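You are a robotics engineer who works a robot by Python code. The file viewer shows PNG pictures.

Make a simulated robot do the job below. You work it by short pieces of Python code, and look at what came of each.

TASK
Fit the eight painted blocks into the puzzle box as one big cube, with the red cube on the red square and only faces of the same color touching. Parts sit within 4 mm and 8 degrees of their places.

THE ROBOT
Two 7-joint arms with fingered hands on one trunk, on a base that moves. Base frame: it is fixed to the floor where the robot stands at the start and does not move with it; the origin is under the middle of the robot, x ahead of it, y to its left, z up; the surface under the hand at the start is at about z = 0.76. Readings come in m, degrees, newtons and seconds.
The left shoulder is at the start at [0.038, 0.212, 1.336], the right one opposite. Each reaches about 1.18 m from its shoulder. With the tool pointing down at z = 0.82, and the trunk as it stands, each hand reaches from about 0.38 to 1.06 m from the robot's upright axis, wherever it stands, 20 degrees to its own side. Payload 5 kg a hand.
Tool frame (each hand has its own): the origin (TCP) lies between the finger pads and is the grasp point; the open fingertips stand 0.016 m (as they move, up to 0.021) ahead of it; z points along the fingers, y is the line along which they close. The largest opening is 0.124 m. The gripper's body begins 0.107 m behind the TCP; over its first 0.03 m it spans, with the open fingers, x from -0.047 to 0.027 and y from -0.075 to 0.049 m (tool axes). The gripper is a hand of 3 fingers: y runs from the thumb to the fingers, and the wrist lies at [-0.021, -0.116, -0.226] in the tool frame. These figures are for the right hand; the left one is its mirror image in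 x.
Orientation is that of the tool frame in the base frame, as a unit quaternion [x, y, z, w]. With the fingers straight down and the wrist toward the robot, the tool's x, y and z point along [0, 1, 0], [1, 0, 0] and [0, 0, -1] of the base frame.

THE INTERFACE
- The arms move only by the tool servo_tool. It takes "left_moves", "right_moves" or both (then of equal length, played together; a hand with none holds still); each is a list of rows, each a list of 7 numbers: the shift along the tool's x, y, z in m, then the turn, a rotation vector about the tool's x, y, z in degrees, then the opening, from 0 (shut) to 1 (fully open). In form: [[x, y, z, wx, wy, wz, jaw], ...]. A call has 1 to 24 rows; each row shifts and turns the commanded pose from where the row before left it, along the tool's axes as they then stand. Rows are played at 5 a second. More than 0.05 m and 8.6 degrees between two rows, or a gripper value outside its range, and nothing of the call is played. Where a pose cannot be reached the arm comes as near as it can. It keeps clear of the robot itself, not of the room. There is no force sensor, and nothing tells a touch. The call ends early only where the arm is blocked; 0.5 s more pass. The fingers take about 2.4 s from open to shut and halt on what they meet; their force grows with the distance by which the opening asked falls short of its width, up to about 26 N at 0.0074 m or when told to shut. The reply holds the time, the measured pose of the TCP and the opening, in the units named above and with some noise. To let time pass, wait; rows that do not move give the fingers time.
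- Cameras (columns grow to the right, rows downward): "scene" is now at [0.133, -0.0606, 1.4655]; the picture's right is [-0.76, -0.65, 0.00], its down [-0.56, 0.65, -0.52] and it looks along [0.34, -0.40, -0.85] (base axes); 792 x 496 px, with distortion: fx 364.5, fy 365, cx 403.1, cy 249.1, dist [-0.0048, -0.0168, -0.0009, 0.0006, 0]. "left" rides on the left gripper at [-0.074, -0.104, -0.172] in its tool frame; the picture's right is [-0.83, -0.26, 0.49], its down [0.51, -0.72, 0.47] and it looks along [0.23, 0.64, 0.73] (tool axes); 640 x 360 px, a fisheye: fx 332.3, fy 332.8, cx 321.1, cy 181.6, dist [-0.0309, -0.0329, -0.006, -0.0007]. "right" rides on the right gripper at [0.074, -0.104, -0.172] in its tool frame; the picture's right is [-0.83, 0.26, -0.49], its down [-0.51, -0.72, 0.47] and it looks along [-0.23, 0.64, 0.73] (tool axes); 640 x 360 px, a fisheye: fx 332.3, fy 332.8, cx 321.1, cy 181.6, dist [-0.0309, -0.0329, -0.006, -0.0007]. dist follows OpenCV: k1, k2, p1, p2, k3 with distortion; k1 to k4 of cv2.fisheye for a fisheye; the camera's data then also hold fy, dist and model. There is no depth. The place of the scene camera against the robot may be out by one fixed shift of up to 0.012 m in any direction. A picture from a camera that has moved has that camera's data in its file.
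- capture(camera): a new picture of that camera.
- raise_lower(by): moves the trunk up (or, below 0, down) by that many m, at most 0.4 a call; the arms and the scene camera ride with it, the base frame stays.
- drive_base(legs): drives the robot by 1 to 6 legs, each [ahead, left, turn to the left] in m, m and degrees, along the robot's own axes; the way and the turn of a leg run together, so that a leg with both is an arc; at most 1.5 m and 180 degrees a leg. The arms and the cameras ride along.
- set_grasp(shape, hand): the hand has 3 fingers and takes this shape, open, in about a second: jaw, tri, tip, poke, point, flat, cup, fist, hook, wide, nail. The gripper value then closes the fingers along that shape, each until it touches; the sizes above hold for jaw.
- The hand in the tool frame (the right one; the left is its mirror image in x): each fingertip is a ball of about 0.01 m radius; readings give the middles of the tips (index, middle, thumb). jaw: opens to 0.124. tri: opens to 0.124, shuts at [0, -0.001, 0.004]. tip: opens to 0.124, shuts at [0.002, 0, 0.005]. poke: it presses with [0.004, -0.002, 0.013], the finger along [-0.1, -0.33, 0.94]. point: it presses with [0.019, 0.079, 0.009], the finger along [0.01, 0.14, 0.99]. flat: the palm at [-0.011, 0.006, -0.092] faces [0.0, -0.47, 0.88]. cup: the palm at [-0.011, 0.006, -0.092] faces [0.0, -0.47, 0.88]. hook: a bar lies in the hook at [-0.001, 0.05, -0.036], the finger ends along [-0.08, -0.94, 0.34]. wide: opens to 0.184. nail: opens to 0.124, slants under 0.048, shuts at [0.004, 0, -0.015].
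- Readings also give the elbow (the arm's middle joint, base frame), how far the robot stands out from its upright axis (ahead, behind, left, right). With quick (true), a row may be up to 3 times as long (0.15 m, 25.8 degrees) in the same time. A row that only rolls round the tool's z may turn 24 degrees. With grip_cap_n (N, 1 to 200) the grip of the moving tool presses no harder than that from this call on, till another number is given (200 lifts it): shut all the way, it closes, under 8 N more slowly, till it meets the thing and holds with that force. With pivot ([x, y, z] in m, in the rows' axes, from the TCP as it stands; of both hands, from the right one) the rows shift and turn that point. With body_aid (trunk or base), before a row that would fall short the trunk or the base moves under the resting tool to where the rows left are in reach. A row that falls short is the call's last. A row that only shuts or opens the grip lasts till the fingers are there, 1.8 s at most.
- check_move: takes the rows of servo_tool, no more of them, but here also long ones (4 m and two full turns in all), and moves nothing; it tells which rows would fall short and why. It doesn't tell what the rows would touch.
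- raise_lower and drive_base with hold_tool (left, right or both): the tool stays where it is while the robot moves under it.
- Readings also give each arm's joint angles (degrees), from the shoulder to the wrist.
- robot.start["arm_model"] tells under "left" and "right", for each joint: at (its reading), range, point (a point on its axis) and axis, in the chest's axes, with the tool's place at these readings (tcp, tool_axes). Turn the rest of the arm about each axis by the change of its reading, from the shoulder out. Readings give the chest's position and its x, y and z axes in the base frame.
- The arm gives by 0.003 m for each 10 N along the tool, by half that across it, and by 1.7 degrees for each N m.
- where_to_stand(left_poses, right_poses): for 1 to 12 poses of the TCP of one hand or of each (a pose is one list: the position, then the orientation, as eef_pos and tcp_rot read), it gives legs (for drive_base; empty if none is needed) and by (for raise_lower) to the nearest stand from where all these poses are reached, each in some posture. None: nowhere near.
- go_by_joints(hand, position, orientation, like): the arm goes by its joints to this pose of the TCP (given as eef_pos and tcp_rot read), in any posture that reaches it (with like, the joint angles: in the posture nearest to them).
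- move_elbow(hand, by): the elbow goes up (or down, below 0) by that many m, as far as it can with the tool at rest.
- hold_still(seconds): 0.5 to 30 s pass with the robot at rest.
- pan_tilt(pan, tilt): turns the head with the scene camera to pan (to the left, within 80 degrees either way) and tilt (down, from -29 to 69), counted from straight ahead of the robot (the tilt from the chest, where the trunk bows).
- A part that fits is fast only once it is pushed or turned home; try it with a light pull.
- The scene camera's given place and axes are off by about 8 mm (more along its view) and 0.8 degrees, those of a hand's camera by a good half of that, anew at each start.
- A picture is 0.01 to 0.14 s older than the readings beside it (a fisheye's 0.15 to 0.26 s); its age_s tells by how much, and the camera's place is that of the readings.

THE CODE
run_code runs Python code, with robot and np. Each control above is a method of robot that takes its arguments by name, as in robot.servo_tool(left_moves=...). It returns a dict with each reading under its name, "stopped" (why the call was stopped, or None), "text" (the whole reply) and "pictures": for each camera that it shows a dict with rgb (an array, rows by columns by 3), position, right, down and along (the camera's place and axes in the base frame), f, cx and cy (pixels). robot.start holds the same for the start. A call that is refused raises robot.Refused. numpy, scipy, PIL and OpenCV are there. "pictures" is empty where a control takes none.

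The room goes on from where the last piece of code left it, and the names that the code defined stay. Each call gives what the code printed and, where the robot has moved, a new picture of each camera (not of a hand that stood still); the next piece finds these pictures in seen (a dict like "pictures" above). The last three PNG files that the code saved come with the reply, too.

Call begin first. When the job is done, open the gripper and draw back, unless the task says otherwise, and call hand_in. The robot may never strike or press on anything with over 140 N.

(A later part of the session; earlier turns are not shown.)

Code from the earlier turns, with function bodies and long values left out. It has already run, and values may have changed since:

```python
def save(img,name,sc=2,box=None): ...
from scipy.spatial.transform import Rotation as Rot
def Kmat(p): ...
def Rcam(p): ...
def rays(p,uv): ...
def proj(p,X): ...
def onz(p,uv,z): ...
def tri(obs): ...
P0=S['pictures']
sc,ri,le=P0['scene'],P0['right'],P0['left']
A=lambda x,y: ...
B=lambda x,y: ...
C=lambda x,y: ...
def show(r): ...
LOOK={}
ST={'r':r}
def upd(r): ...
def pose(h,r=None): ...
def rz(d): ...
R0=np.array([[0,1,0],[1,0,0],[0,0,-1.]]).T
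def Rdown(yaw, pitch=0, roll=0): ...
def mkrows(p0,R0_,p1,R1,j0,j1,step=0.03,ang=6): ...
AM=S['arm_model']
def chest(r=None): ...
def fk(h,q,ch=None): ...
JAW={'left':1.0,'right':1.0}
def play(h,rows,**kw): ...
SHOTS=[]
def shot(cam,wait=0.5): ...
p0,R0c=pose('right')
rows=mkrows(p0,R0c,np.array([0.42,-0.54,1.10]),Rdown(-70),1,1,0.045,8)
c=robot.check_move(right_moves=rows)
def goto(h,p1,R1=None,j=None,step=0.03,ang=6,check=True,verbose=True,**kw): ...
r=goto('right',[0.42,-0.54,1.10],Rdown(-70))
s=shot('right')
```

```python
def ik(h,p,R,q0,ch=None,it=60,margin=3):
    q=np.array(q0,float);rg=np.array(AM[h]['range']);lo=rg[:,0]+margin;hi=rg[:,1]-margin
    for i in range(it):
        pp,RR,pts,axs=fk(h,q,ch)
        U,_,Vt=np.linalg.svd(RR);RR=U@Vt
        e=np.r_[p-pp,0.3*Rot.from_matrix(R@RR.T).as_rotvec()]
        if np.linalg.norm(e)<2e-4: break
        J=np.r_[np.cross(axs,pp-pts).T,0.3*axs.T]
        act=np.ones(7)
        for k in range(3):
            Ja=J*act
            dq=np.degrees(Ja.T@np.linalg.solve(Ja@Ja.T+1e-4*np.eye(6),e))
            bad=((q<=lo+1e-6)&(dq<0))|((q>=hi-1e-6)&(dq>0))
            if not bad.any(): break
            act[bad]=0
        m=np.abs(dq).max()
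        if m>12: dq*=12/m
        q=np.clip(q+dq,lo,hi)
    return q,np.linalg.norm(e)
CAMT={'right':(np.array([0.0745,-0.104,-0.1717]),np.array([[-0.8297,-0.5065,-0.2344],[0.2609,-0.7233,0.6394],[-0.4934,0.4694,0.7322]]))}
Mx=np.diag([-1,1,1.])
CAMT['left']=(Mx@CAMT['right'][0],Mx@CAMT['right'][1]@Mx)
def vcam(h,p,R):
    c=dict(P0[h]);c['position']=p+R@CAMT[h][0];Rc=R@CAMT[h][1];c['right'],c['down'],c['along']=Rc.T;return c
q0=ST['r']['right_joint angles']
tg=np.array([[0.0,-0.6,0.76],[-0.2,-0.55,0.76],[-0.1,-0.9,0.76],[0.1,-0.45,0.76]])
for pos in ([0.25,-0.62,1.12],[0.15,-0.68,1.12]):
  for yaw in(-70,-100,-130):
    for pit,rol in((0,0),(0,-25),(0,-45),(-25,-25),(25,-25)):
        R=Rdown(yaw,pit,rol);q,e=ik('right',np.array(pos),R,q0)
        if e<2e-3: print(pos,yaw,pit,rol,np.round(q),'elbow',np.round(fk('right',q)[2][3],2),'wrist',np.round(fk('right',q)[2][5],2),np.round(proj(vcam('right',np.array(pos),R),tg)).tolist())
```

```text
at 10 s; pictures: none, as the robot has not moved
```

```python
p,R=pose('right'); print(ik('right',p,R,q0), ik('right',p+[0.02,0,-0.05],R,q0))
print(np.linalg.det(R0), np.linalg.det(fk('right',q0)[1]))
rng=np.random.default_rng(0)
for pos in ([0.25,-0.68,1.05],[0.1,-0.72,1.08],[0.3,-0.6,1.05]):
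  for yaw in(-50,-80,-110):
    for pit,rol in((0,0),(0,-30),(0,30),(-25,-25),(25,-25)):
        R=Rdown(yaw,pit,rol);q,e=ik('right',np.array(pos),R,q0)
        if e<5e-3: print(pos,yaw,pit,rol,round(e,3),np.round(q),'elbow',np.round(fk('right',q)[2][3],2),'wrist',np.round(fk('right',q)[2][5],2),np.round(proj(vcam('right',np.array(pos),R),tg)).tolist())
```

```text
(array([ -16.2108,   73.4339,   38.167 ,  138.6812,   46.0215, -111.7711,   96.0294]), np.float64(5.371580939268568e-06)) (array([ -17.56  ,   76.319 ,   30.3417,  135.7751,   42.6281, -104.9996,  100.9817]), np.float64(0.00011631280175102793))
1.0 0.9999568160442595
[0.25, -0.68, 1.05] -50 0 0 0.0 [-34.  36.  70. 136.  47. -87.  38.] elbow [-0.24 -0.52  1.09] wrist [ 0.16 -0.6   1.28] [[265.0, 468.0], [307.0, 527.0], [420.0, 409.0], [143.0, 451.0]]
[0.25, -0.68, 1.05] -50 0 -30 0.0 [ -44.   53.   60.  139.   27. -103.   45.] elbow [-0.18 -0.61  1.19] wrist [ 0.25 -0.53  1.26] [[155.0, 427.0], [195.0, 497.0], [290.0, 386.0], [53.0, 398.0]]
[0.25, -0.68, 1.05] -50 0 30 0.0 [-29.  26.  76. 127.  70. -74.  31.] elbow [-0.25 -0.45  1.04] wrist [ 0.08 -0.68  1.23] [[378.0, 491.0], [412.0, 525.0], [549.0, 396.0], [247.0, 490.0]]
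[0.25, -0.68, 1.05] -50 25 -25 0.0 [ -37.   58.   63.  125.   53. -112.   36.] elbow [-0.13 -0.64  1.19] wrist [ 0.3  -0.62  1.29] [[179.0, 351.0], [188.0, 428.0], [329.0, 337.0], [76.0, 317.0]]
[0.25, -0.68, 1.05] -80 0 0 0.0 [ -31.   42.   63.  138.   33. -106.   69.] elbow [-0.2  -0.56  1.1 ] wrist [ 0.21 -0.57  1.28] [[335.0, 429.0], [405.0, 471.0], [429.0, 310.0], [240.0, 477.0]]
[0.25, -0.68, 1.05] -80 0 30 0.0 [-27.  22.  71. 138.  42. -80.  66.] elbow [-0.25 -0.42  1.01] wrist [ 0.1  -0.59  1.23] [[456.0, 441.0], [529.0, 458.0], [546.0, 291.0], [349.0, 502.0]]
[0.25, -0.68, 1.05] -80 25 -25 0.0 [ -55.   65.   72.  120.   66. -112.   69.] elbow [-0.12 -0.66  1.27] wrist [ 0.32 -0.65  1.29] [[253.0, 330.0], [291.0, 391.0], [379.0, 250.0], [154.0, 355.0]]
[0.25, -0.68, 1.05] -110 0 0 0.0 [ -57.   59.   70.  134.   48. -112.  117.] elbow [-0.17 -0.64  1.26] wrist [ 0.27 -0.56  1.28] [[369.0, 363.0], [446.0, 373.0], [395.0, 215.0], [321.0, 450.0]]
[0.1, -0.72, 1.08] -50 0 0 0.0 [-37.  23.  89. 133.  60. -87.  17.] elbow [-0.3  -0.43  1.08] wrist [ 0.01 -0.64  1.31] [[181.0, 401.0], [232.0, 497.0], [362.0, 365.0], [69.0, 365.0]]
[0.1, -0.72, 1.08] -50 0 30 0.0 [-30.  19.  93. 120.  83. -85.  15.] elbow [-0.28 -0.4   1.03] wrist [-0.08 -0.72  1.26] [[292.0, 440.0], [342.0, 521.0], [484.0, 369.0], [176.0, 424.0]]
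[0.1, -0.72, 1.08] -50 25 -25 0.0 [ -47.   42.   81.  129.   54. -110.   19.] elbow [-0.26 -0.56  1.18] wrist [ 0.15 -0.66  1.32] [[128.0, 266.0], [138.0, 374.0], [300.0, 276.0], [29.0, 215.0]]
[0.1, -0.72, 1.08] -80 0 0 0.0 [ -37.   26.   84.  138.   42. -100.   49.] elbow [-0.29 -0.45  1.08] wrist [ 0.06 -0.61  1.31] [[235.0, 410.0], [327.0, 473.0], [360.0, 293.0], [135.0, 439.0]]
[0.1, -0.72, 1.08] -80 0 -30 0.0 [ -63.   45.   78.  137.   38. -111.   63.] elbow [-0.27 -0.57  1.27] wrist [ 0.17 -0.59  1.29] [[127.0, 360.0], [204.0, 437.0], [256.0, 259.0], [41.0, 380.0]]
[0.1, -0.72, 1.08] -80 0 30 0.0 [-28.  13.  92. 133.  59. -82.  45.] elbow [-0.28 -0.35  1.01] wrist [-0.05 -0.63  1.26] [[349.0, 441.0], [450.0, 483.0], [470.0, 296.0], [243.0, 482.0]]
[0.1, -0.72, 1.08] -80 25 -25 0.0 [ -61.   47.   84.  124.   63. -111.   52.] elbow [-0.25 -0.59  1.26] wrist [ 0.17 -0.69  1.32] [[174.0, 285.0], [228.0, 367.0], [328.0, 208.0], [71.0, 299.0]]
[0.1, -0.72, 1.08] -110 0 0 0.0 [ -54.   36.   81.  138.   43. -109.   92.] elbow [-0.3  -0.52  1.2 ] wrist [ 0.12 -0.6   1.31] [[280.0, 390.0], [383.0, 405.0], [328.0, 227.0], [224.0, 469.0]]
[0.3, -0.6, 1.05] -50 0 30 0.0 [-28.  26.  68. 137.  62. -74.  43.] elbow [-0.24 -0.45  1.03] wrist [ 0.12 -0.6   1.23] [[441.0, 476.0], [462.0, 507.0], [580.0, 376.0], [315.0, 494.0]]
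[0.3, -0.6, 1.05] -50 25 -25 0.0 [ -38.   68.   57.  130.   60. -112.   53.] elbow [-0.07 -0.67  1.23] wrist [ 0.35 -0.54  1.29] [[229.0, 359.0], [229.0, 430.0], [357.0, 339.0], [131.0, 336.0]]
[0.3, -0.6, 1.05] -80 25 -25 0.0 [ -56.   73.   70.  124.   73. -112.   83.] elbow [-0.06 -0.68  1.29] wrist [ 0.37 -0.57  1.29] [[298.0, 314.0], [326.0, 375.0], [406.0, 240.0], [206.0, 342.0]]
[0.3, -0.6, 1.05] -110 25 -25 0.003 [ -63.   73.   75.  120.   84. -112.  110.] elbow [-0.06 -0.68  1.31] wrist [ 0.37 -0.61  1.29] [[342.0, 245.0], [391.0, 284.0], [416.0, 128.0], [272.0, 310.0]]
at 10 s; pictures: none, as the robot has not moved
```

```python
print(tri([(LOOK[1],(898/1.5,499/1.5)),(s,(1057/2.2,637/2.2))]))
print(onz(LOOK[1],(844/1.5,602/1.5),0.76))
# ray of far card's top right corner
print(LOOK[0]['position'],rays(LOOK[0],(1115/1.5,125/1.5)))
print(onz(LOOK[0],(1115/1.5,125/1.5),1.0))
for pos in ([0.2,-0.62,1.15],[0.15,-0.65,1.15],[0.25,-0.62,1.12]):
  for yaw in(-40,-60,-80):
    for pit,rol in((25,-25),(35,-15),(35,-30),(45,-15)):
        R=Rdown(yaw,pit,rol);q,e=ik('right',np.array(pos),R,q0)
        if e<5e-3: print(pos,yaw,pit,rol,round(e,3),np.round(q),'elbow',np.round(fk('right',q)[2][3],2),'wrist',np.round(fk('right',q)[2][5],2),np.round(proj(vcam('right',np.array(pos),R),tg)).tolist())
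```

```text
(array([ 0.2002, -0.725 ,  1.0263]), [array([-0.4,  0.7]), array([ 0.9, -0.7])])
[[ 0.2256 -0.771   0.76  ]]
[ 0.0979 -0.0958  1.4868] [[-0.5219 -0.813  -0.2582]]
[[-0.8863 -1.6287  1.    ]]
[0.2, -0.62, 1.15] -40 25 -25 0.0 [ -59.   57.   90.  138.   69. -112.   35.] elbow [-0.18 -0.63  1.28] wrist [ 0.24 -0.55  1.39] [[170.0, 293.0], [158.0, 379.0], [303.0, 315.0], [86.0, 240.0]]
[0.2, -0.62, 1.15] -40 35 -15 0.0 [ -59.   58.   91.  130.   82. -112.   36.] elbow [-0.18 -0.64  1.28] wrist [ 0.25 -0.61  1.4 ] [[223.0, 279.0], [210.0, 362.0], [359.0, 300.0], [139.0, 233.0]]
[0.2, -0.62, 1.15] -60 35 -15 0.004 [ -63.   58.   93.  128.   85. -112.   54.] elbow [-0.18 -0.64  1.3 ] wrist [ 0.25 -0.63  1.4 ] [[258.0, 273.0], [272.0, 353.0], [394.0, 250.0], [165.0, 259.0]]
[0.15, -0.65, 1.15] -40 25 -25 0.0 [ -56.   50.   91.  137.   67. -112.   25.] elbow [-0.23 -0.6   1.25] wrist [ 0.19 -0.58  1.39] [[152.0, 268.0], [141.0, 362.0], [293.0, 298.0], [69.0, 209.0]]
[0.15, -0.65, 1.15] -40 35 -15 0.0 [ -60.   52.   93.  129.   80. -112.   28.] elbow [-0.22 -0.61  1.27] wrist [ 0.2  -0.64  1.4 ] [[205.0, 256.0], [193.0, 346.0], [349.0, 284.0], [120.0, 205.0]]
[0.15, -0.65, 1.15] -60 35 -15 0.004 [ -63.   51.   94.  126.   83. -112.   46.] elbow [-0.23 -0.61  1.29] wrist [ 0.2  -0.66  1.4 ] [[234.0, 258.0], [251.0, 344.0], [379.0, 237.0], [139.0, 241.0]]
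[0.25, -0.62, 1.12] -40 25 -25 0.0 [ -51.   63.   79.  135.   65. -112.   38.] elbow [-0.13 -0.65  1.26] wrist [ 0.29 -0.55  1.36] [[176.0, 324.0], [167.0, 403.0], [309.0, 339.0], [89.0, 276.0]]
[0.25, -0.62, 1.12] -40 35 -15 0.0 [ -50.   63.   79.  126.   77. -112.   38.] elbow [-0.13 -0.66  1.26] wrist [ 0.3  -0.61  1.37] [[228.0, 310.0], [216.0, 386.0], [363.0, 324.0], [141.0, 266.0]]
[0.25, -0.62, 1.12] -40 35 -30 0.005 [ -63.   68.   84.  130.   72. -112.   36.] elbow [-0.1  -0.67  1.31] wrist [ 0.33 -0.56  1.35] [[174.0, 280.0], [153.0, 356.0], [302.0, 309.0], [93.0, 225.0]]
[0.25, -0.62, 1.12] -40 45 -15 0.0 [ -59.   68.   83.  120.   86. -112.   38.] elbow [-0.1  -0.67  1.3 ] wrist [ 0.33 -0.64  1.36] [[245.0, 277.0], [227.0, 351.0], [378.0, 301.0], [161.0, 231.0]]
[0.25, -0.62, 1.12] -60 35 -15 0.0 [ -56.   64.   83.  124.   81. -112.   57.] elbow [-0.13 -0.66  1.28] wrist [ 0.3  -0.63  1.37] [[272.0, 300.0], [285.0, 375.0], [405.0, 271.0], [178.0, 290.0]]
[0.25, -0.62, 1.12] -60 45 -15 0.0 [ -61.   66.   85.  118.   90. -112.   55.] elbow [-0.12 -0.66  1.3 ] wrist [ 0.32 -0.67  1.36] [[289.0, 271.0], [295.0, 344.0], [425.0, 252.0], [197.0, 255.0]]
[0.25, -0.62, 1.12] -80 35 -15 0.0 [ -61.   63.   86.  123.   85. -112.   76.] elbow [-0.14 -0.65  1.29] wrist [ 0.29 -0.65  1.37] [[310.0, 278.0], [345.0, 342.0], [430.0, 209.0], [219.0, 299.0]]
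[0.25, -0.62, 1.12] -80 45 -15 0.0 [ -60.   64.   85.  117.   93. -112.   72.] elbow [-0.14 -0.66  1.29] wrist [ 0.3  -0.69  1.36] [[329.0, 251.0], [358.0, 317.0], [457.0, 192.0], [237.0, 266.0]]
at 10 s; pictures: none, as the robot has not moved
```

```python
r=goto('right',[0.36,-0.60,1.14],Rdown(-40,15,0))
r=goto('right',[0.16,-0.65,1.15],Rdown(-40,30,-12))
s=shot('right'); save(s['rgb'],'a.png',2.2)
```

```text
right at [ 0.3606 -0.6016  1.1398] err mm [ 0.6 -1.6 -0.2] deg 0.3 w 0.1239 q [-25.3, 62.1, 65.4, 129.1, 67.4, -104.7, 48.3]
right at [ 0.1598 -0.6504  1.149 ] err mm [-0.2 -0.4 -1. ] deg 0.36 w 0.1239 q [-49.0, 49.9, 89.9, 129.9, 76.5, -114.2, 27.4]
at 14 s; pictures: scene, right, a.png
```

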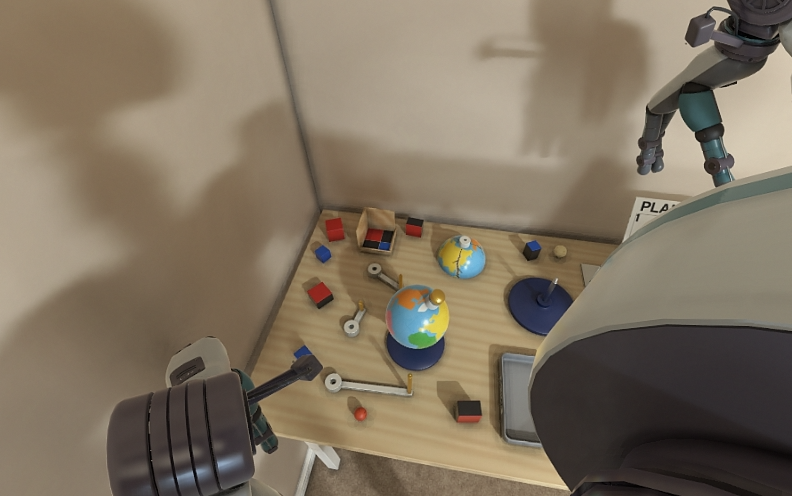

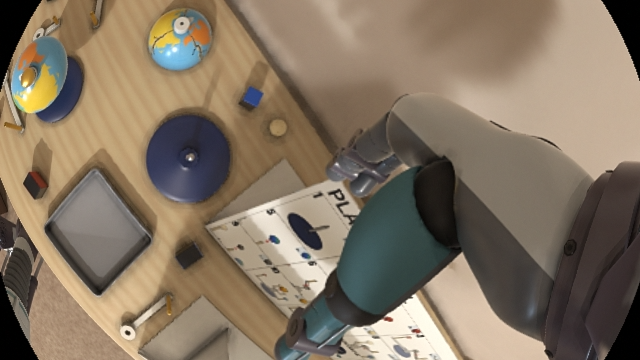

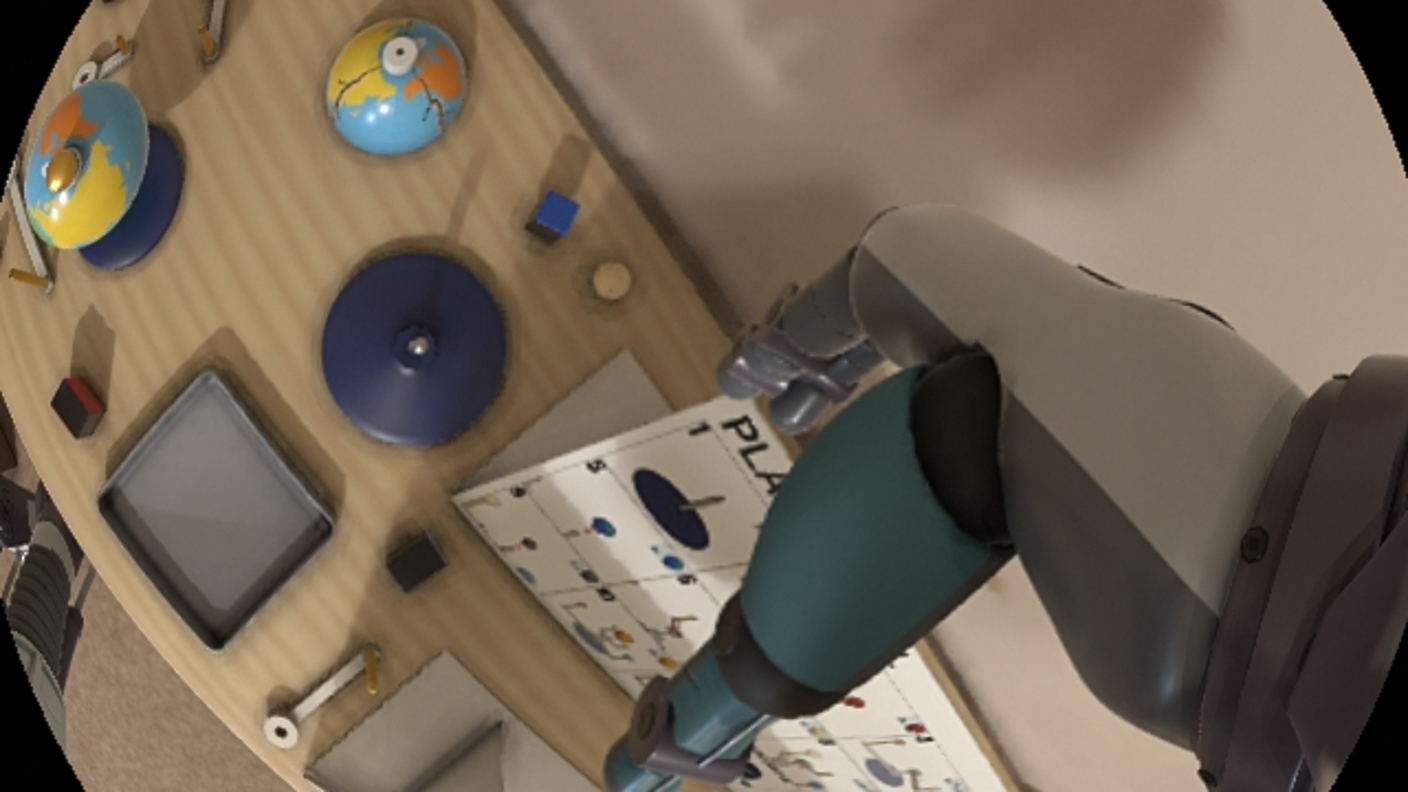

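```python
print(onz(s,(189,256),0.785))
r=goto('right',[0.10,-0.66,1.15],Rdown(-65,22,-10)); s1=shot('right'); save(s1['rgb'],'a.png',2.2)
r=goto('right',[0.30,-0.60,1.12],Rdown(-20,20,0)); s2=shot('right'); save(s2['rgb'],'b.png',2.2)
r=goto('right',[0.45,-0.52,1.05],Rdown(10,10,0)); s3=shot('right'); save(s3['rgb'],'c.png',2.2)
```

```text
[[ 0.0666 -0.5731  0.785 ]]
right at [ 0.0989 -0.6593  1.1506] err mm [-1.1  0.7  0.6] deg 0.51 w 0.1239 q [-51.8, 39.9, 95.5, 133.5, 72.4, -113.6, 45.3]
right at [ 0.2991 -0.5989  1.1202] err mm [-0.9  1.1  0.2] deg 0.56 w 0.1239 q [-46.0, 58.5, 79.1, 129.5, 79.1, -94.4, 26.8]
right at [ 0.4521 -0.5201  1.0489] err mm [ 2.1 -0.1 -1.1] deg 0.53 w 0.1239 q [-44.6, 74.2, 59.8, 125.1, 77.3, -67.1, 12.3]
at 21 s; pictures: scene, right, a.png, b.png, c.png
```

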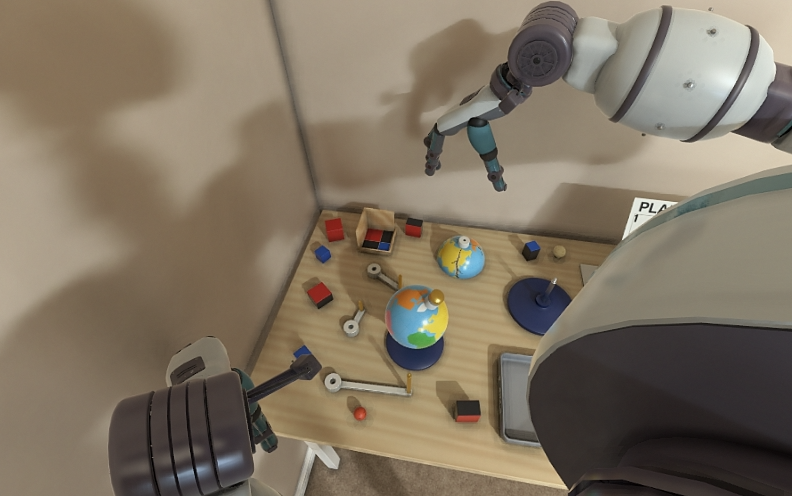

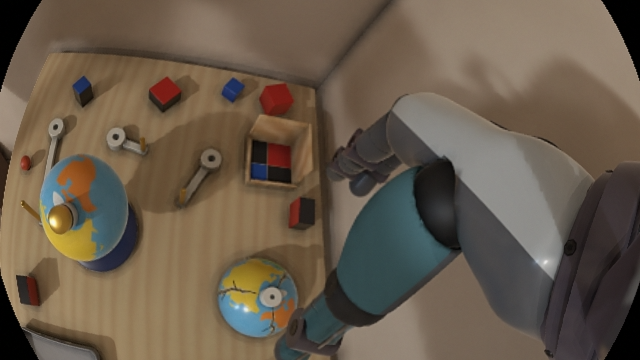

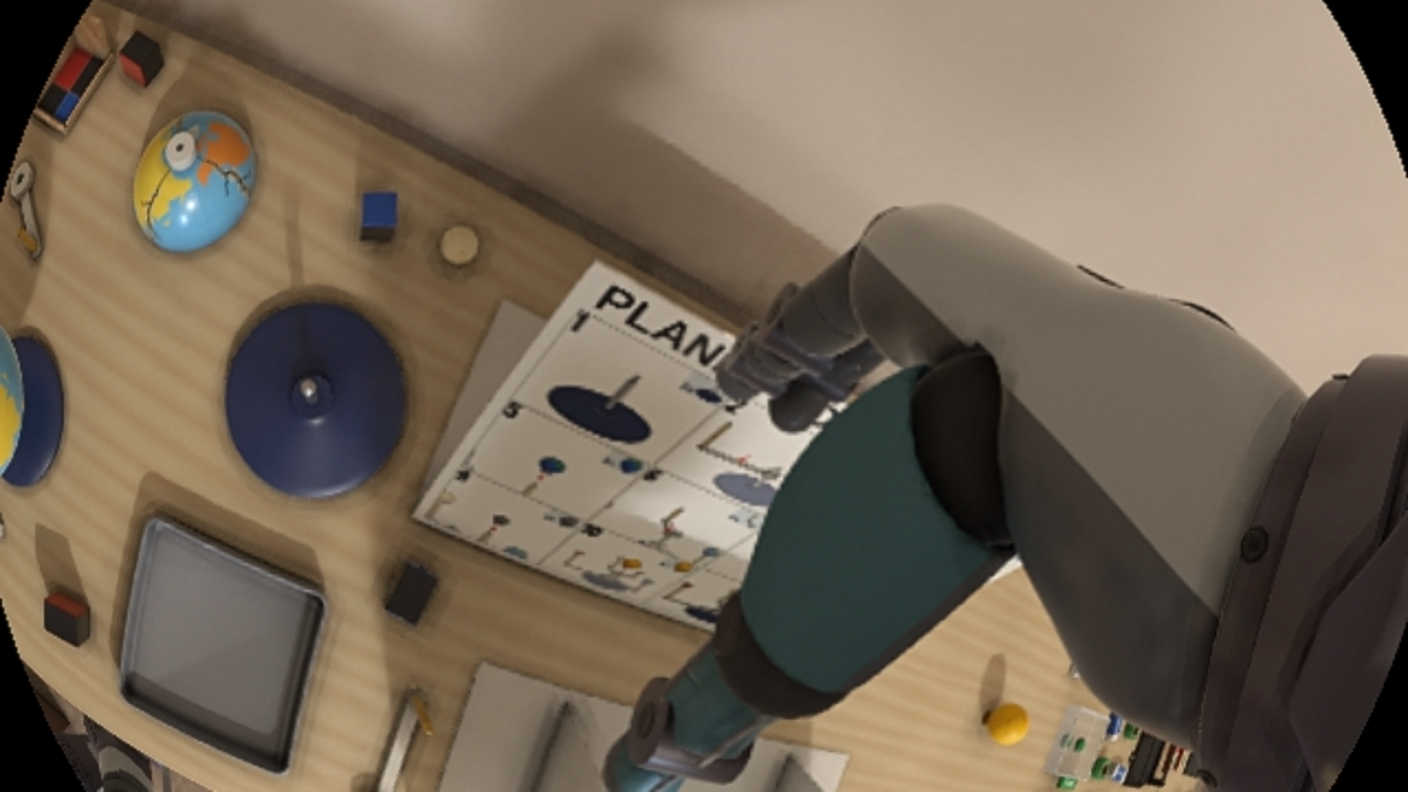

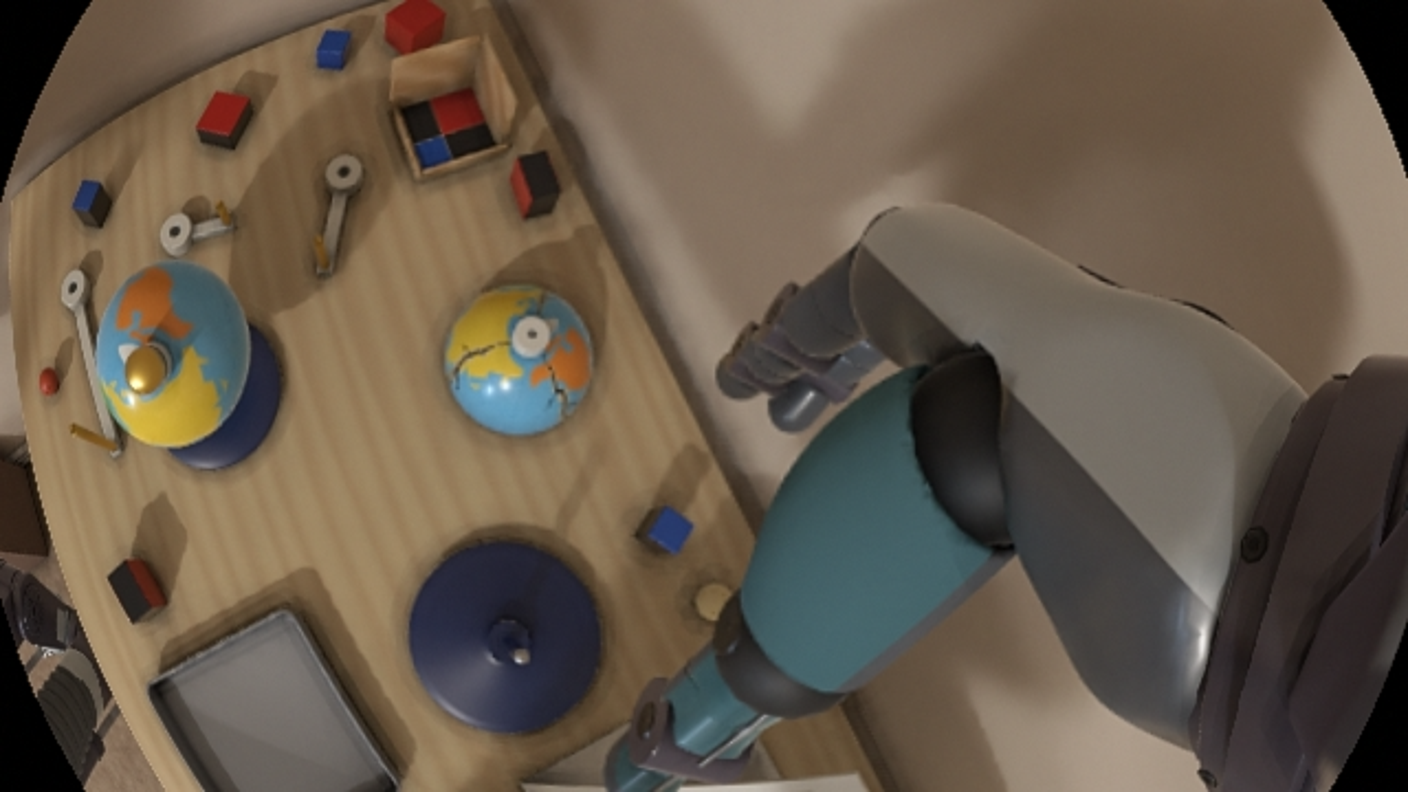

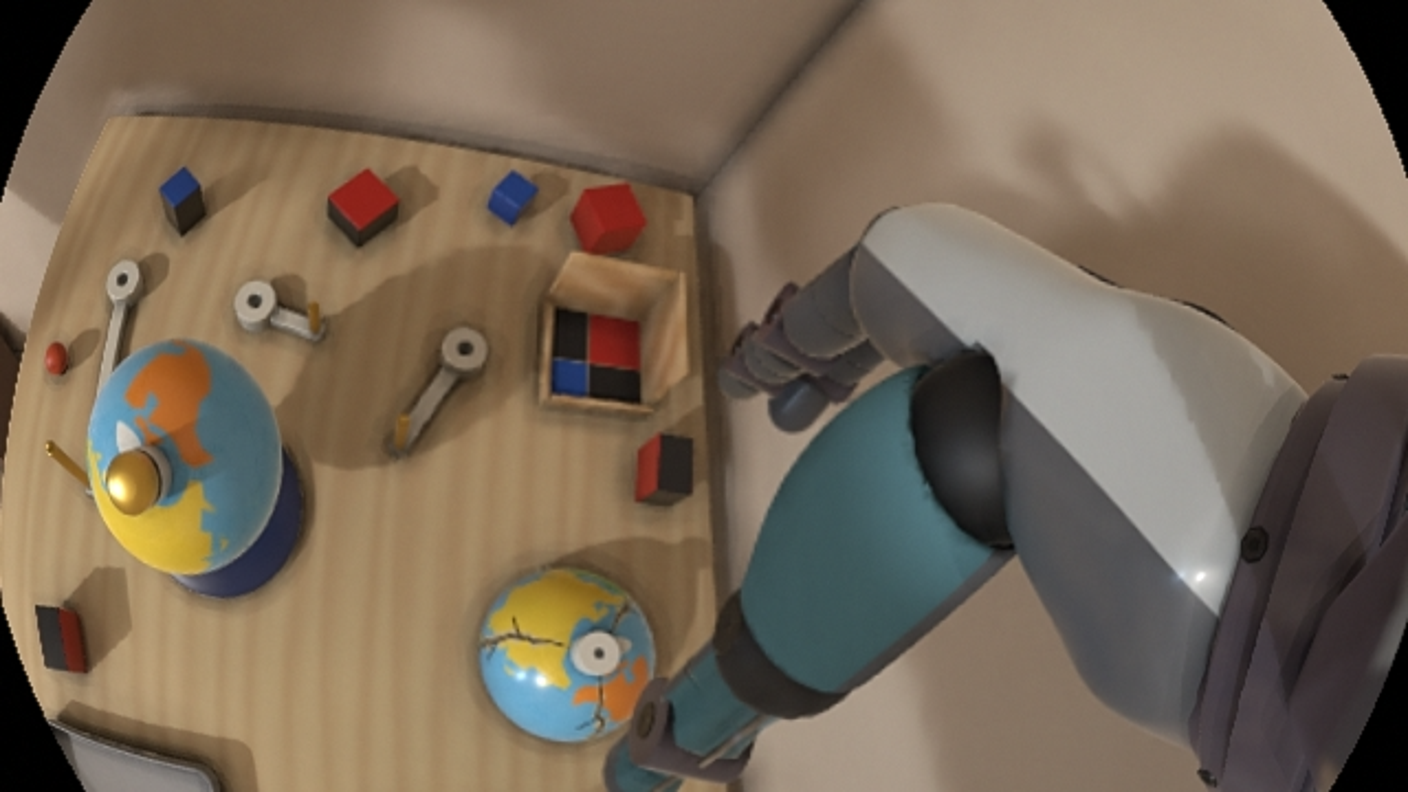

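```python
D=lambda x,y:((x+.5)/2.2-.5,(y+.5)/2.2-.5)
print('far corner',tri([(s3,D(697,195)),(ri,B(1028,100)),(SHOTS[1],D(66,350))]))
print('near corner',tri([(s3,D(110,117)),(ri,B(20,98)),(le,C(36,1042))]))
print('back edge',onz(s3,[D(705,400),D(712,560)],0.76),onz(s2,[D(600,235),D(740,510)],0.76),onz(s1,[D(250,70),D(560,228)],0.76))
# wall corner line: two planes
def plane(p,a,b):
    d=rays(p,[a,b]);n=np.cross(d[0],d[1]);n/=np.linalg.norm(n);return n,n@p['position']
pl=[plane(s3,D(720,172),D(855,10)),plane(SHOTS[1],D(62,330),D(30,140)),plane(LOOK[1],(432/1.5,520/1.5),(322/1.5,10/1.5)),plane(ri,(270,122),(345,10))]
Am=np.array([n[:2] for n,d in pl]);bm=np.array([d-n[2]*0.95 for n,d in pl]);print(np.linalg.lstsq(Am,bm,rcond=None)[:2])
```

```text
far corner (array([ 0.8236, -0.4263,  0.7746]), [array([-0.3, -0.7]), array([0. , 0.5]), array([ 0.3, -0.3])])
near corner (array([0.5091, 0.0487, 0.7465]), [array([ 0.5, -0.6]), array([-0.2, -0.3]), array([1. , 0.9])])
back edge [[ 0.6735 -0.5398  0.76  ]
 [ 0.5705 -0.6118  0.76  ]] [[ 0.5661 -0.6098  0.76  ]
 [ 0.3561 -0.7631  0.76  ]] [[ 0.5158 -0.6445  0.76  ]
 [ 0.2525 -0.8349  0.76  ]]
(array([ 0.8419, -0.431 ]), array([0.]))
at 21 s; pictures: none, as the robot has not moved
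```

```python
TA=np.radians(35.0);Uh=np.array([np.cos(TA),np.sin(TA),0]);Vh=np.array([np.sin(TA),-np.cos(TA),0])
WU,WV=0.442,0.836
def uvz(X): X=np.array(X);return np.stack([X@Uh,X@Vh,X[...,2]],-1)
def xyz(u,v,z): return u*Uh+v*Vh+np.array([0,0,z])
def segd(X,a,b):
    a=np.array(a,float);b=np.array(b,float);t=np.clip((X-a)@(b-a)/max((b-a)@(b-a),1e-12),0,1);return np.linalg.norm(X-a-t[:,None]*(b-a),axis=1)
print('knob',tri([(s3,D(132,483)),(s2,D(147,368)),(SHOTS[2],D(62,170)),(ri,B(237,818))]))
print('globe',tri([(s3,D(183,457)),(s2,D(174,354)),(SHOTS[2],D(87,165))]))
print('hemi top',tri([(s3,D(599,653)),(s2,D(532,335)),(s1,D(180,148)),(SHOTS[1],D(487,626))]))
print('post top',tri([(s2,D(521,656)),(s1,D(308,388)),(SHOTS[2],D(420,346))]))
print('poster TL',tri([(s2,D(862,775)),(s1,D(597,261)),(SHOTS[1],D(1057,637))]))
print('poster BL',tri([(s1,D(413,518)),(SHOTS[2],D(452,495))]))
print('poster TR',onz(s1,D(1020,568),1.02))
print('BB3',tri([(s1,D(411,594)),(SHOTS[2],D(415,561))]))
print('pin long',tri([(s3,D(50,446)),(s2,D(74,430)),(le,C(1137,990))]))
print('pin short',tri([(s3,D(314,305)),(s2,D(222,206)),(le,C(834,440))]))
print('pin mid',tri([(s3,D(404,420)),(s2,D(320,240)),(le,C(1040,310))]))
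print('card2 base',onz(s1,[D(482,662),D(848,755)],0.76))
r=goto('right',[0.56,-0.44,0.95],Rdown(30,8,0)); s4=shot('right'); save(s4['rgb'],'a.png',2.2)
r=goto('right',[0.58,-0.42,0.90],Rdown(0,8,0)); s5=shot('right'); save(s5['rgb'],'b.png',2.2)
```

```text
knob (array([ 0.349 , -0.3306,  0.9295]), [array([1.4, 1. ]), array([-0.8,  0.2]), array([ 0. , -0.3]), array([-0.6, -0.2])])
globe (array([ 0.378 , -0.3056,  0.8333]), [array([1. , 0.7]), array([-0.5, -0.1]), array([-0.3,  0.2])])
hemi top (array([ 0.4481, -0.5641,  0.8203]), [array([-1.3,  3. ]), array([ 0.3, -0.5]), array([-0.3, -1. ]), array([-1.4, -0.2])])
post top (array([ 0.2283, -0.5851,  0.8403]), [array([-0.3, -0.2]), array([ 0.4, -0.2]), array([-0.1,  0.2])])
poster TL (array([ 0.1982, -0.7291,  1.0207]), [array([-0.3,  2.1]), array([-0.6, -1.2]), array([-0.6, -0.5])])
poster BL (array([ 0.0996, -0.6124,  0.6887]), [array([ 1. , -0.7]), array([-1.2,  0.1])])
poster TR [[-0.1171 -0.9043  1.02  ]]
BB3 (array([ 0.0473, -0.5727,  0.7046]), [array([ 0.8, -0.3]), array([-0.9, -0.1])])
pin long (array([ 0.31  , -0.2349,  0.8522]), [array([-0. ,  2.2]), array([-0.4, -2.5]), array([0.2, 1.4])])
pin short (array([ 0.5117, -0.2888,  0.7986]), [array([0.8, 1.2]), array([-0.7, -3.6]), array([2.6, 3.3])])
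pin mid (array([ 0.4895, -0.3907,  0.8216]), [array([1. , 0.8]), array([-0.6, -3.6]), array([2.4, 3.3])])
card2 base [[-0.02   -0.5882  0.76  ]
 [-0.3581 -0.8282  0.76  ]]
right at [ 0.5573 -0.4413  0.9529] err mm [-2.7 -1.3  2.9] deg 0.41 w 0.1239 q [-49.5, 97.3, 44.3, 114.0, 82.9, -40.2, 1.5]
right at [ 0.5814 -0.4187  0.9024] err mm [1.4 1.3 2.4] deg 0.41 w 0.1239 q [-49.0, 107.1, 34.3, 115.8, 52.3, -39.5, 61.6]
at 26 s; pictures: scene, right, a.png, b.png
```

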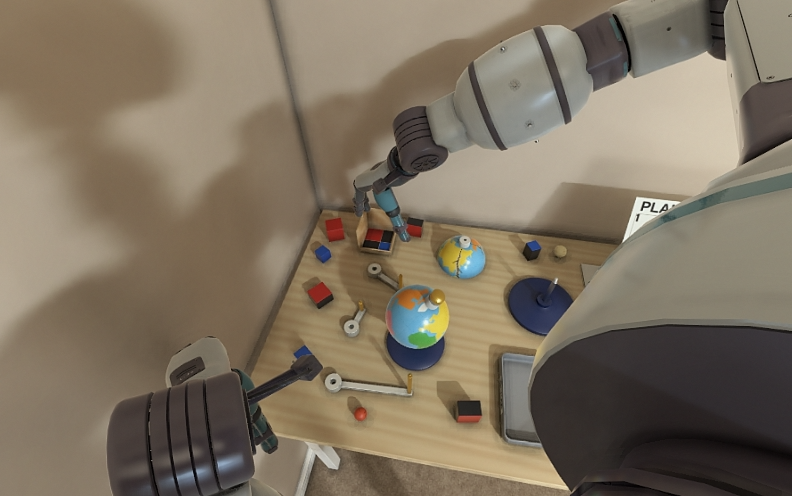

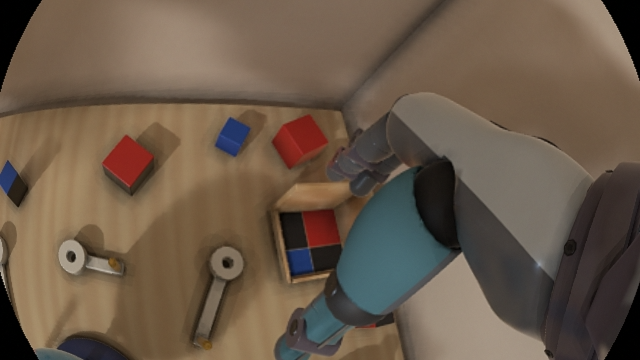

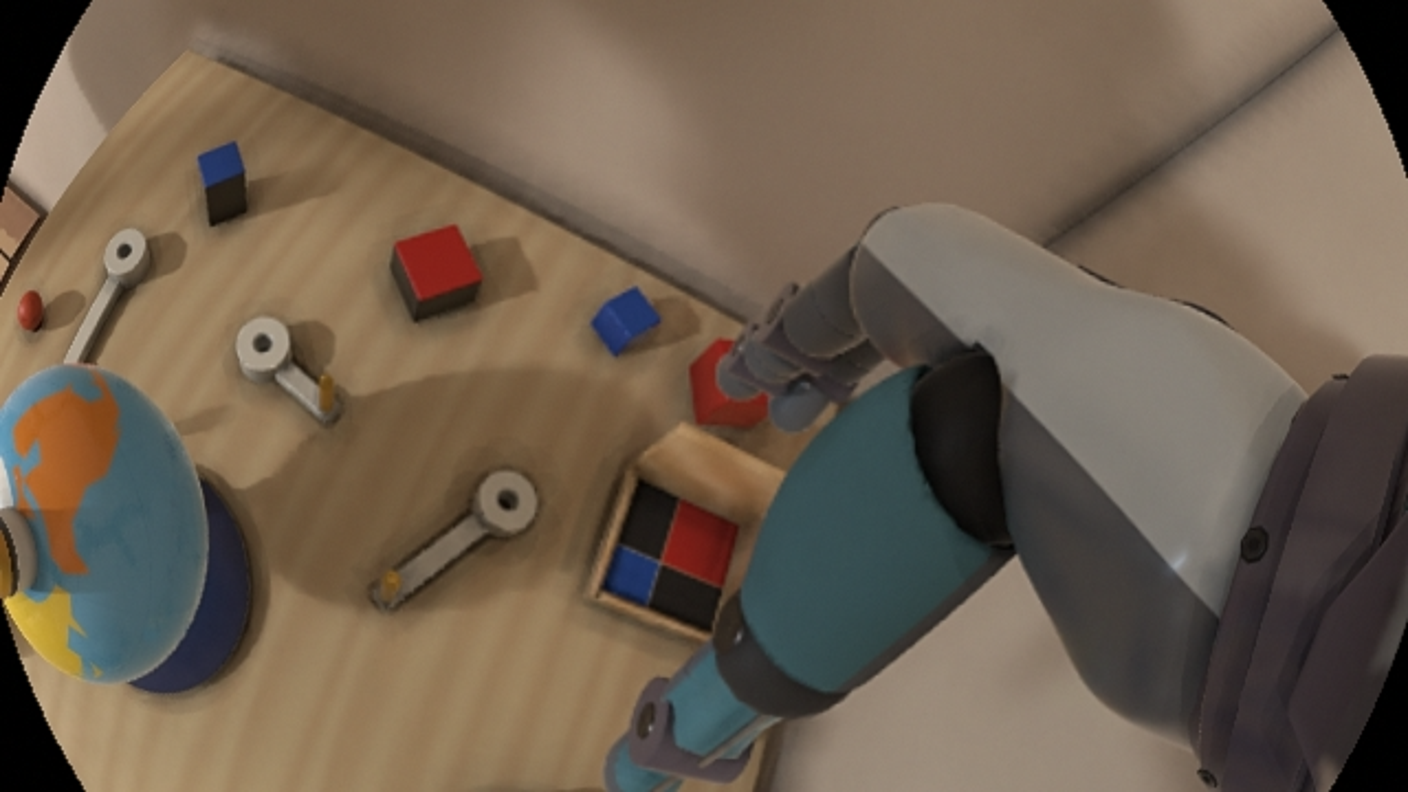

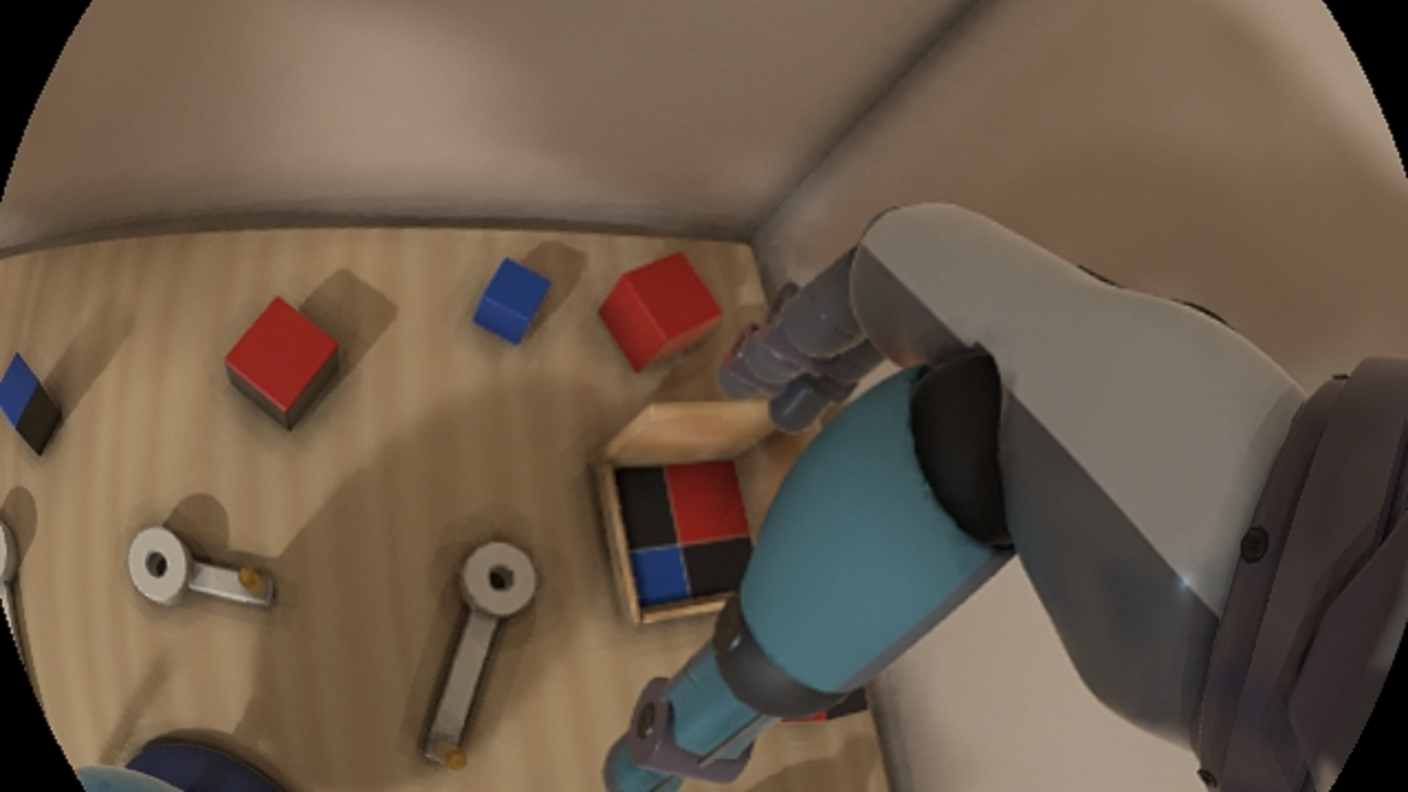

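```python
OBS=[('globe',(0.378,-0.306,0.835),(0.378,-0.306,0.835),0.06),('knob',(0.349,-0.33,0.93),(0.37,-0.31,0.86),0.018),
 ('hemi',(0.445,-0.565,0.765),(0.445,-0.565,0.765),0.06),('post',(0.228,-0.585,0.76),(0.228,-0.585,0.845),0.008),
 ('pinL',(0.31,-0.235,0.76),(0.31,-0.235,0.85),0.004),('pinS',(0.512,-0.289,0.76),(0.512,-0.289,0.80),0.004),('pinM',(0.4895,-0.391,0.76),(0.4895,-0.391,0.825),0.004)]
PTL=np.array([0.198,-0.729,1.025]);PBL=np.array([0.125,-0.615,0.77]);PDIR=-Uh*0.37
def hand_spheres(h,w=0.124):
    hw=w/2+0.01
    L=[(0.008,hw,0.004,.011),(-0.016,hw,0.004,.011),(0,-hw,0.003,.011)]
    k=0.5*(hw+0.072)
    for x in(0.012,-0.018):
        L+=[(x,0.65*hw+0.35*0.075,-0.02,.014),(x,0.3*hw+0.7*0.072,-0.04,.015),(x,0.062,-0.065,.016),(x,0.02,-0.10,.022),(x,-0.03,-0.135,.025)]
    L+=[(0,-(0.7*hw+0.3*0.06),-0.025,.014),(0,-(0.35*hw+0.65*0.05),-0.055,.018),(0,-0.035,-0.09,.025),(-0.015,-0.07,-0.165,.045),(-0.021,-0.116,-0.226,.075),(0.08,-0.11,-0.18,.025)]
    L=np.array(L)
    if h=='left': L[:,0]*=-1
    return L
def clearance(h,p,R,q=None,w=0.124,ch=None):
    L=hand_spheres(h,w);X=L[:,:3]@R.T+p;rad=L[:,3]
    if q is not None:
        pts=fk(h,q,ch)[2];t=np.linspace(0.12,1,9)[:,None]
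        X=np.r_[X,pts[5]+(pts[3]-pts[5])*t,pts[3]+(pts[1]-pts[3])*t[:5]];rad=np.r_[rad,[.05,.06,.07,.07,.06,.05,.05,.06,.07],[.065]*5]
    U=uvz(X);o={'wallL':(WU-U[:,0]-rad).min(),'wallB':(WV-U[:,1]-rad).min()}
    for n,a,b,r_ in OBS: o[n]=(segd(X,a,b)-rad-r_).min()
    e1=PTL-PBL;e2=PDIR
    t1=np.clip((X-PBL)@e1/(e1@e1),0,1);t2=np.clip((X-PBL)@e2/(e2@e2),0,1)
    o['poster']=(np.linalg.norm(X-PBL-t1[:,None]*e1-t2[:,None]*e2,axis=1)-rad).min()
    return o
def fmtc(o,lim=0.06): return {k:int(round(v*1e3)) for k,v in sorted(o.items(),key=lambda x:x[1]) if v<lim}
def pathclear(h,p1,R1,w=None,n=8,p0=None,R0_=None,q=None):
    if p0 is None: p0,R0_=pose(h)
    q=ST['r'][h+'_joint angles'] if q is None else q
    w=ST['r'][h+'_width'] if w is None else w
    rv=Rot.from_matrix(R0_.T@R1).as_rotvec();best={};em=0
    for t in np.linspace(0,1,n+1)[1:]:
        p=p0+(np.array(p1)-p0)*t;R=R0_@Rot.from_rotvec(rv*t).as_matrix();q,e=ik(h,p,R,q);em=max(em,e)
        for k,v in clearance(h,p,R,q,w).items(): best[k]=min(best.get(k,9),v)
    return best,q,em
p,R=pose('right');q=ST['r']['right_joint angles']
print(fmtc(clearance('right',p,R,q),0.2), ST['r']['right_elbow'])
plan=[([0.60,-0.46,0.93],Rdown(-30,15,0)),([0.58,-0.50,0.97],Rdown(-65,20,0)),([0.62,-0.40,0.97],Rdown(-40,0,15)),([0.62,-0.33,0.93],Rdown(-10,20,10)),([0.58,-0.47,0.93],Rdown(45,15,10)),([0.55,-0.50,0.95],Rdown(70,10,15))]
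for p1,R1 in plan:
    o,q,e=pathclear('right',p1,R1,p0=p,R0_=R,q=q);p,R=np.array(p1),R1;print(p1,fmtc(o,0.1),np.round(q),round(e,4),np.round(proj(vcam('right',p,R),[0.6285,-0.454,0.77])))
```

```text
{'pinM': 76, 'wallB': 86, 'globe': 118, 'wallL': 121, 'hemi': 144, 'knob': 151, 'pinS': 155} [0.1952, -0.6604, 1.3746]
[0.6, -0.46, 0.93] {'wallB': 20, 'pinM': 81} [-47. 110.  37. 111.  63. -55.  80.] 0.0002 [[258. 235.]]
[0.58, -0.5, 0.97] {'wallB': -4} [-43. 106.  39. 110.  73. -71. 103.] 0.0002 [[209. 239.]]
[0.62, -0.4, 0.97] {'wallB': 5} [-48. 107.  39. 124.  36. -58. 117.] 0.0 [[318. 298.]]
[0.62, -0.33, 0.93] {'wallL': 47, 'wallB': 67} [-48. 121.  35. 110.  78. -39.  69.] 0.0 [[393. 274.]]
[0.58, -0.47, 0.93] {'wallB': -25, 'wallL': 55} [-52. 108.  42.  97. 116. -47. -32.] 0.0001 [[320. 242.]]
[0.55, -0.5, 0.95] {'wallB': -73} [-55. 107.  47.  91. 129. -64. -65.] 0.0 [[354. 253.]]
at 26 s; pictures: none, as the robot has not moved
```

```python
CMD={}
def goto(h,p1,R1=None,j=None,step=0.03,ang=6,check=True,verbose=True,minc=0.015,fromcmd=True,ign=(),**kw):
    p0,Rc=CMD[h] if (fromcmd and h in CMD) else pose(h)
    p1=np.array(p1,float)
    if R1 is None: R1=Rc
    if j is None: j=JAW[h]
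    rows=mkrows(p0,Rc,p1,R1,JAW[h],j,step,ang)
    if check:
        o,q,e=pathclear(h,p1,R1,w=max(ST['r'][h+'_width'],j*0.124))
        bad={k:v for k,v in o.items() if v<minc and k not in ign}
        if bad: raise RuntimeError('clearance %s'%fmtc(o))
        c=robot.check_move(**{h+'_moves':mkrows(p0,Rc,p1,R1,JAW[h],j,max(step,0.03),max(ang,6))[:24]})
        if 'every row is in reach' not in c['text']:
            print('CHECK:',c['text']); raise RuntimeError('would fall short')
    r=play(h,rows,**kw)
    CMD[h]=(p1.copy(),R1.copy())
    if r['stopped']: CMD.pop(h)
    p,R=pose(h)
    if verbose: print(h,'at',p,'err mm',np.round((p-p1)*1e3,1),'deg',np.round(np.degrees(Rot.from_matrix(R1.T@R).magnitude()),2),'w',r[h+'_width'],'q',r[h+'_joint angles'],fmtc(clearance(h,p,R,r[h+'_joint angles'],r[h+'_width']),0.05))
    if r['stopped']: raise RuntimeError('stopped')
    return r
p,R=pose('right');q=ST['r']['right_joint angles']
plan=[([0.58,-0.42,0.93],Rdown(-30,15,0)),([0.56,-0.44,1.0],Rdown(-65,15,0)),([0.62,-0.35,0.98],Rdown(-40,0,15)),([0.60,-0.33,0.93],Rdown(-10,20,5)),([0.60,-0.46,0.93],Rdown(40,15,-15)),([0.56,-0.47,0.98],Rdown(65,10,-15))]
for p1,R1 in plan:
    o,q,e=pathclear('right',p1,R1,p0=p,R0_=R,q=q);p,R=np.array(p1),R1;print(p1,fmtc(o,0.1),np.round(q),round(e,4),np.round(proj(vcam('right',p,R),[0.6285,-0.454,0.77])))
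```

```text
[0.58, -0.42, 0.93] {'wallB': 64, 'pinM': 79} [-48. 110.  38. 116.  60. -58.  87.] 0.0 [[291. 217.]]
[0.56, -0.44, 1.0] {'wallB': 59} [-42. 107.  41. 120.  68. -78. 115.] 0.0 [[228. 214.]]
[0.62, -0.35, 0.98] {'wallB': 64, 'wallL': 96} [-50. 112.  41. 126.  37. -62. 123.] 0.0 [[349. 288.]]
[0.6, -0.33, 0.93] {'wallL': 61} [-47. 121.  35. 113.  73. -44.  72.] 0.0 [[384. 257.]]
[0.6, -0.46, 0.93] {'wallL': 65, 'wallB': 73} [-36. 114.  22. 111.  73. -32.   3.] 0.0 [[255. 229.]]
[0.56, -0.47, 0.98] {'wallB': 50} [-21.  98.  18. 114.  98. -40. -49.] 0.0 [[262. 247.]]
at 26 s; pictures: none, as the robot has not moved
```

```python
def grid(imgs,name,cols=2,sc=1.0):
    rows=[np.hstack(imgs[i:i+cols]+[np.zeros_like(imgs[0])]*(cols-len(imgs[i:i+cols]))) for i in range(0,len(imgs),cols)]
    save(np.vstack(rows),name,sc)
ims=[]
for p1,R1 in plan:
    goto('right',p1,R1); s_=shot('right',0.8); ims.append(s_['rgb']); print('   after wait',np.round((s_['tp']-p1)*1e3,1),ST['r']['chest position'])
grid(ims,'a.png',2,1.2)
```

```text
right at [ 0.5807 -0.4207  0.929 ] err mm [ 0.7 -0.7 -1. ] deg 0.31 w 0.1239 q [-50.1, 110.0, 39.7, 115.9, 59.9, -57.8, 86.8] {}
   after wait [ 0.4 -0.8 -1.1] [0.0174, 0.0009, 1.3437]
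right at [ 0.5585 -0.4395  0.9989] err mm [-1.5  0.5 -1.1] deg 0.26 w 0.1239 q [-43.6, 107.0, 43.0, 120.0, 67.4, -78.5, 114.6] {}
   after wait [-1.4  0.7 -1.2] [0.0187, -0.0, 1.3424]
right at [ 0.6194 -0.3497  0.9792] err mm [-0.6  0.3 -0.8] deg 0.38 w 0.1239 q [-50.4, 112.4, 41.7, 126.2, 36.7, -62.7, 123.3] {}
   after wait [-0.6  0.3 -0.9] [0.0186, -0.0, 1.3424]
right at [ 0.6    -0.3308  0.9271] err mm [ 0.  -0.8 -2.9] deg 0.26 w 0.1239 q [-47.2, 121.6, 34.3, 113.2, 72.8, -43.8, 72.2] {}
   after wait [ 0.  -1.1 -2.6] [0.0185, -0.0, 1.3424]
right at [ 0.5997 -0.4603  0.9282] err mm [-0.3 -0.3 -1.8] deg 0.38 w 0.1239 q [-35.6, 114.9, 19.6, 111.3, 71.8, -30.3, 5.2] {}
   after wait [-0.2  0.2 -2.1] [0.0187, 0.0001, 1.3424]
right at [ 0.5585 -0.4707  0.9769] err mm [-1.5 -0.7 -3.1] deg 0.44 w 0.1239 q [-20.3, 98.8, 15.7, 113.8, 97.8, -38.6, -48.8] {}
   after wait [-0.8  0.6 -2.4] [0.0175, 0.0009, 1.3443]
at 42 s; pictures: scene, right, a.png
```

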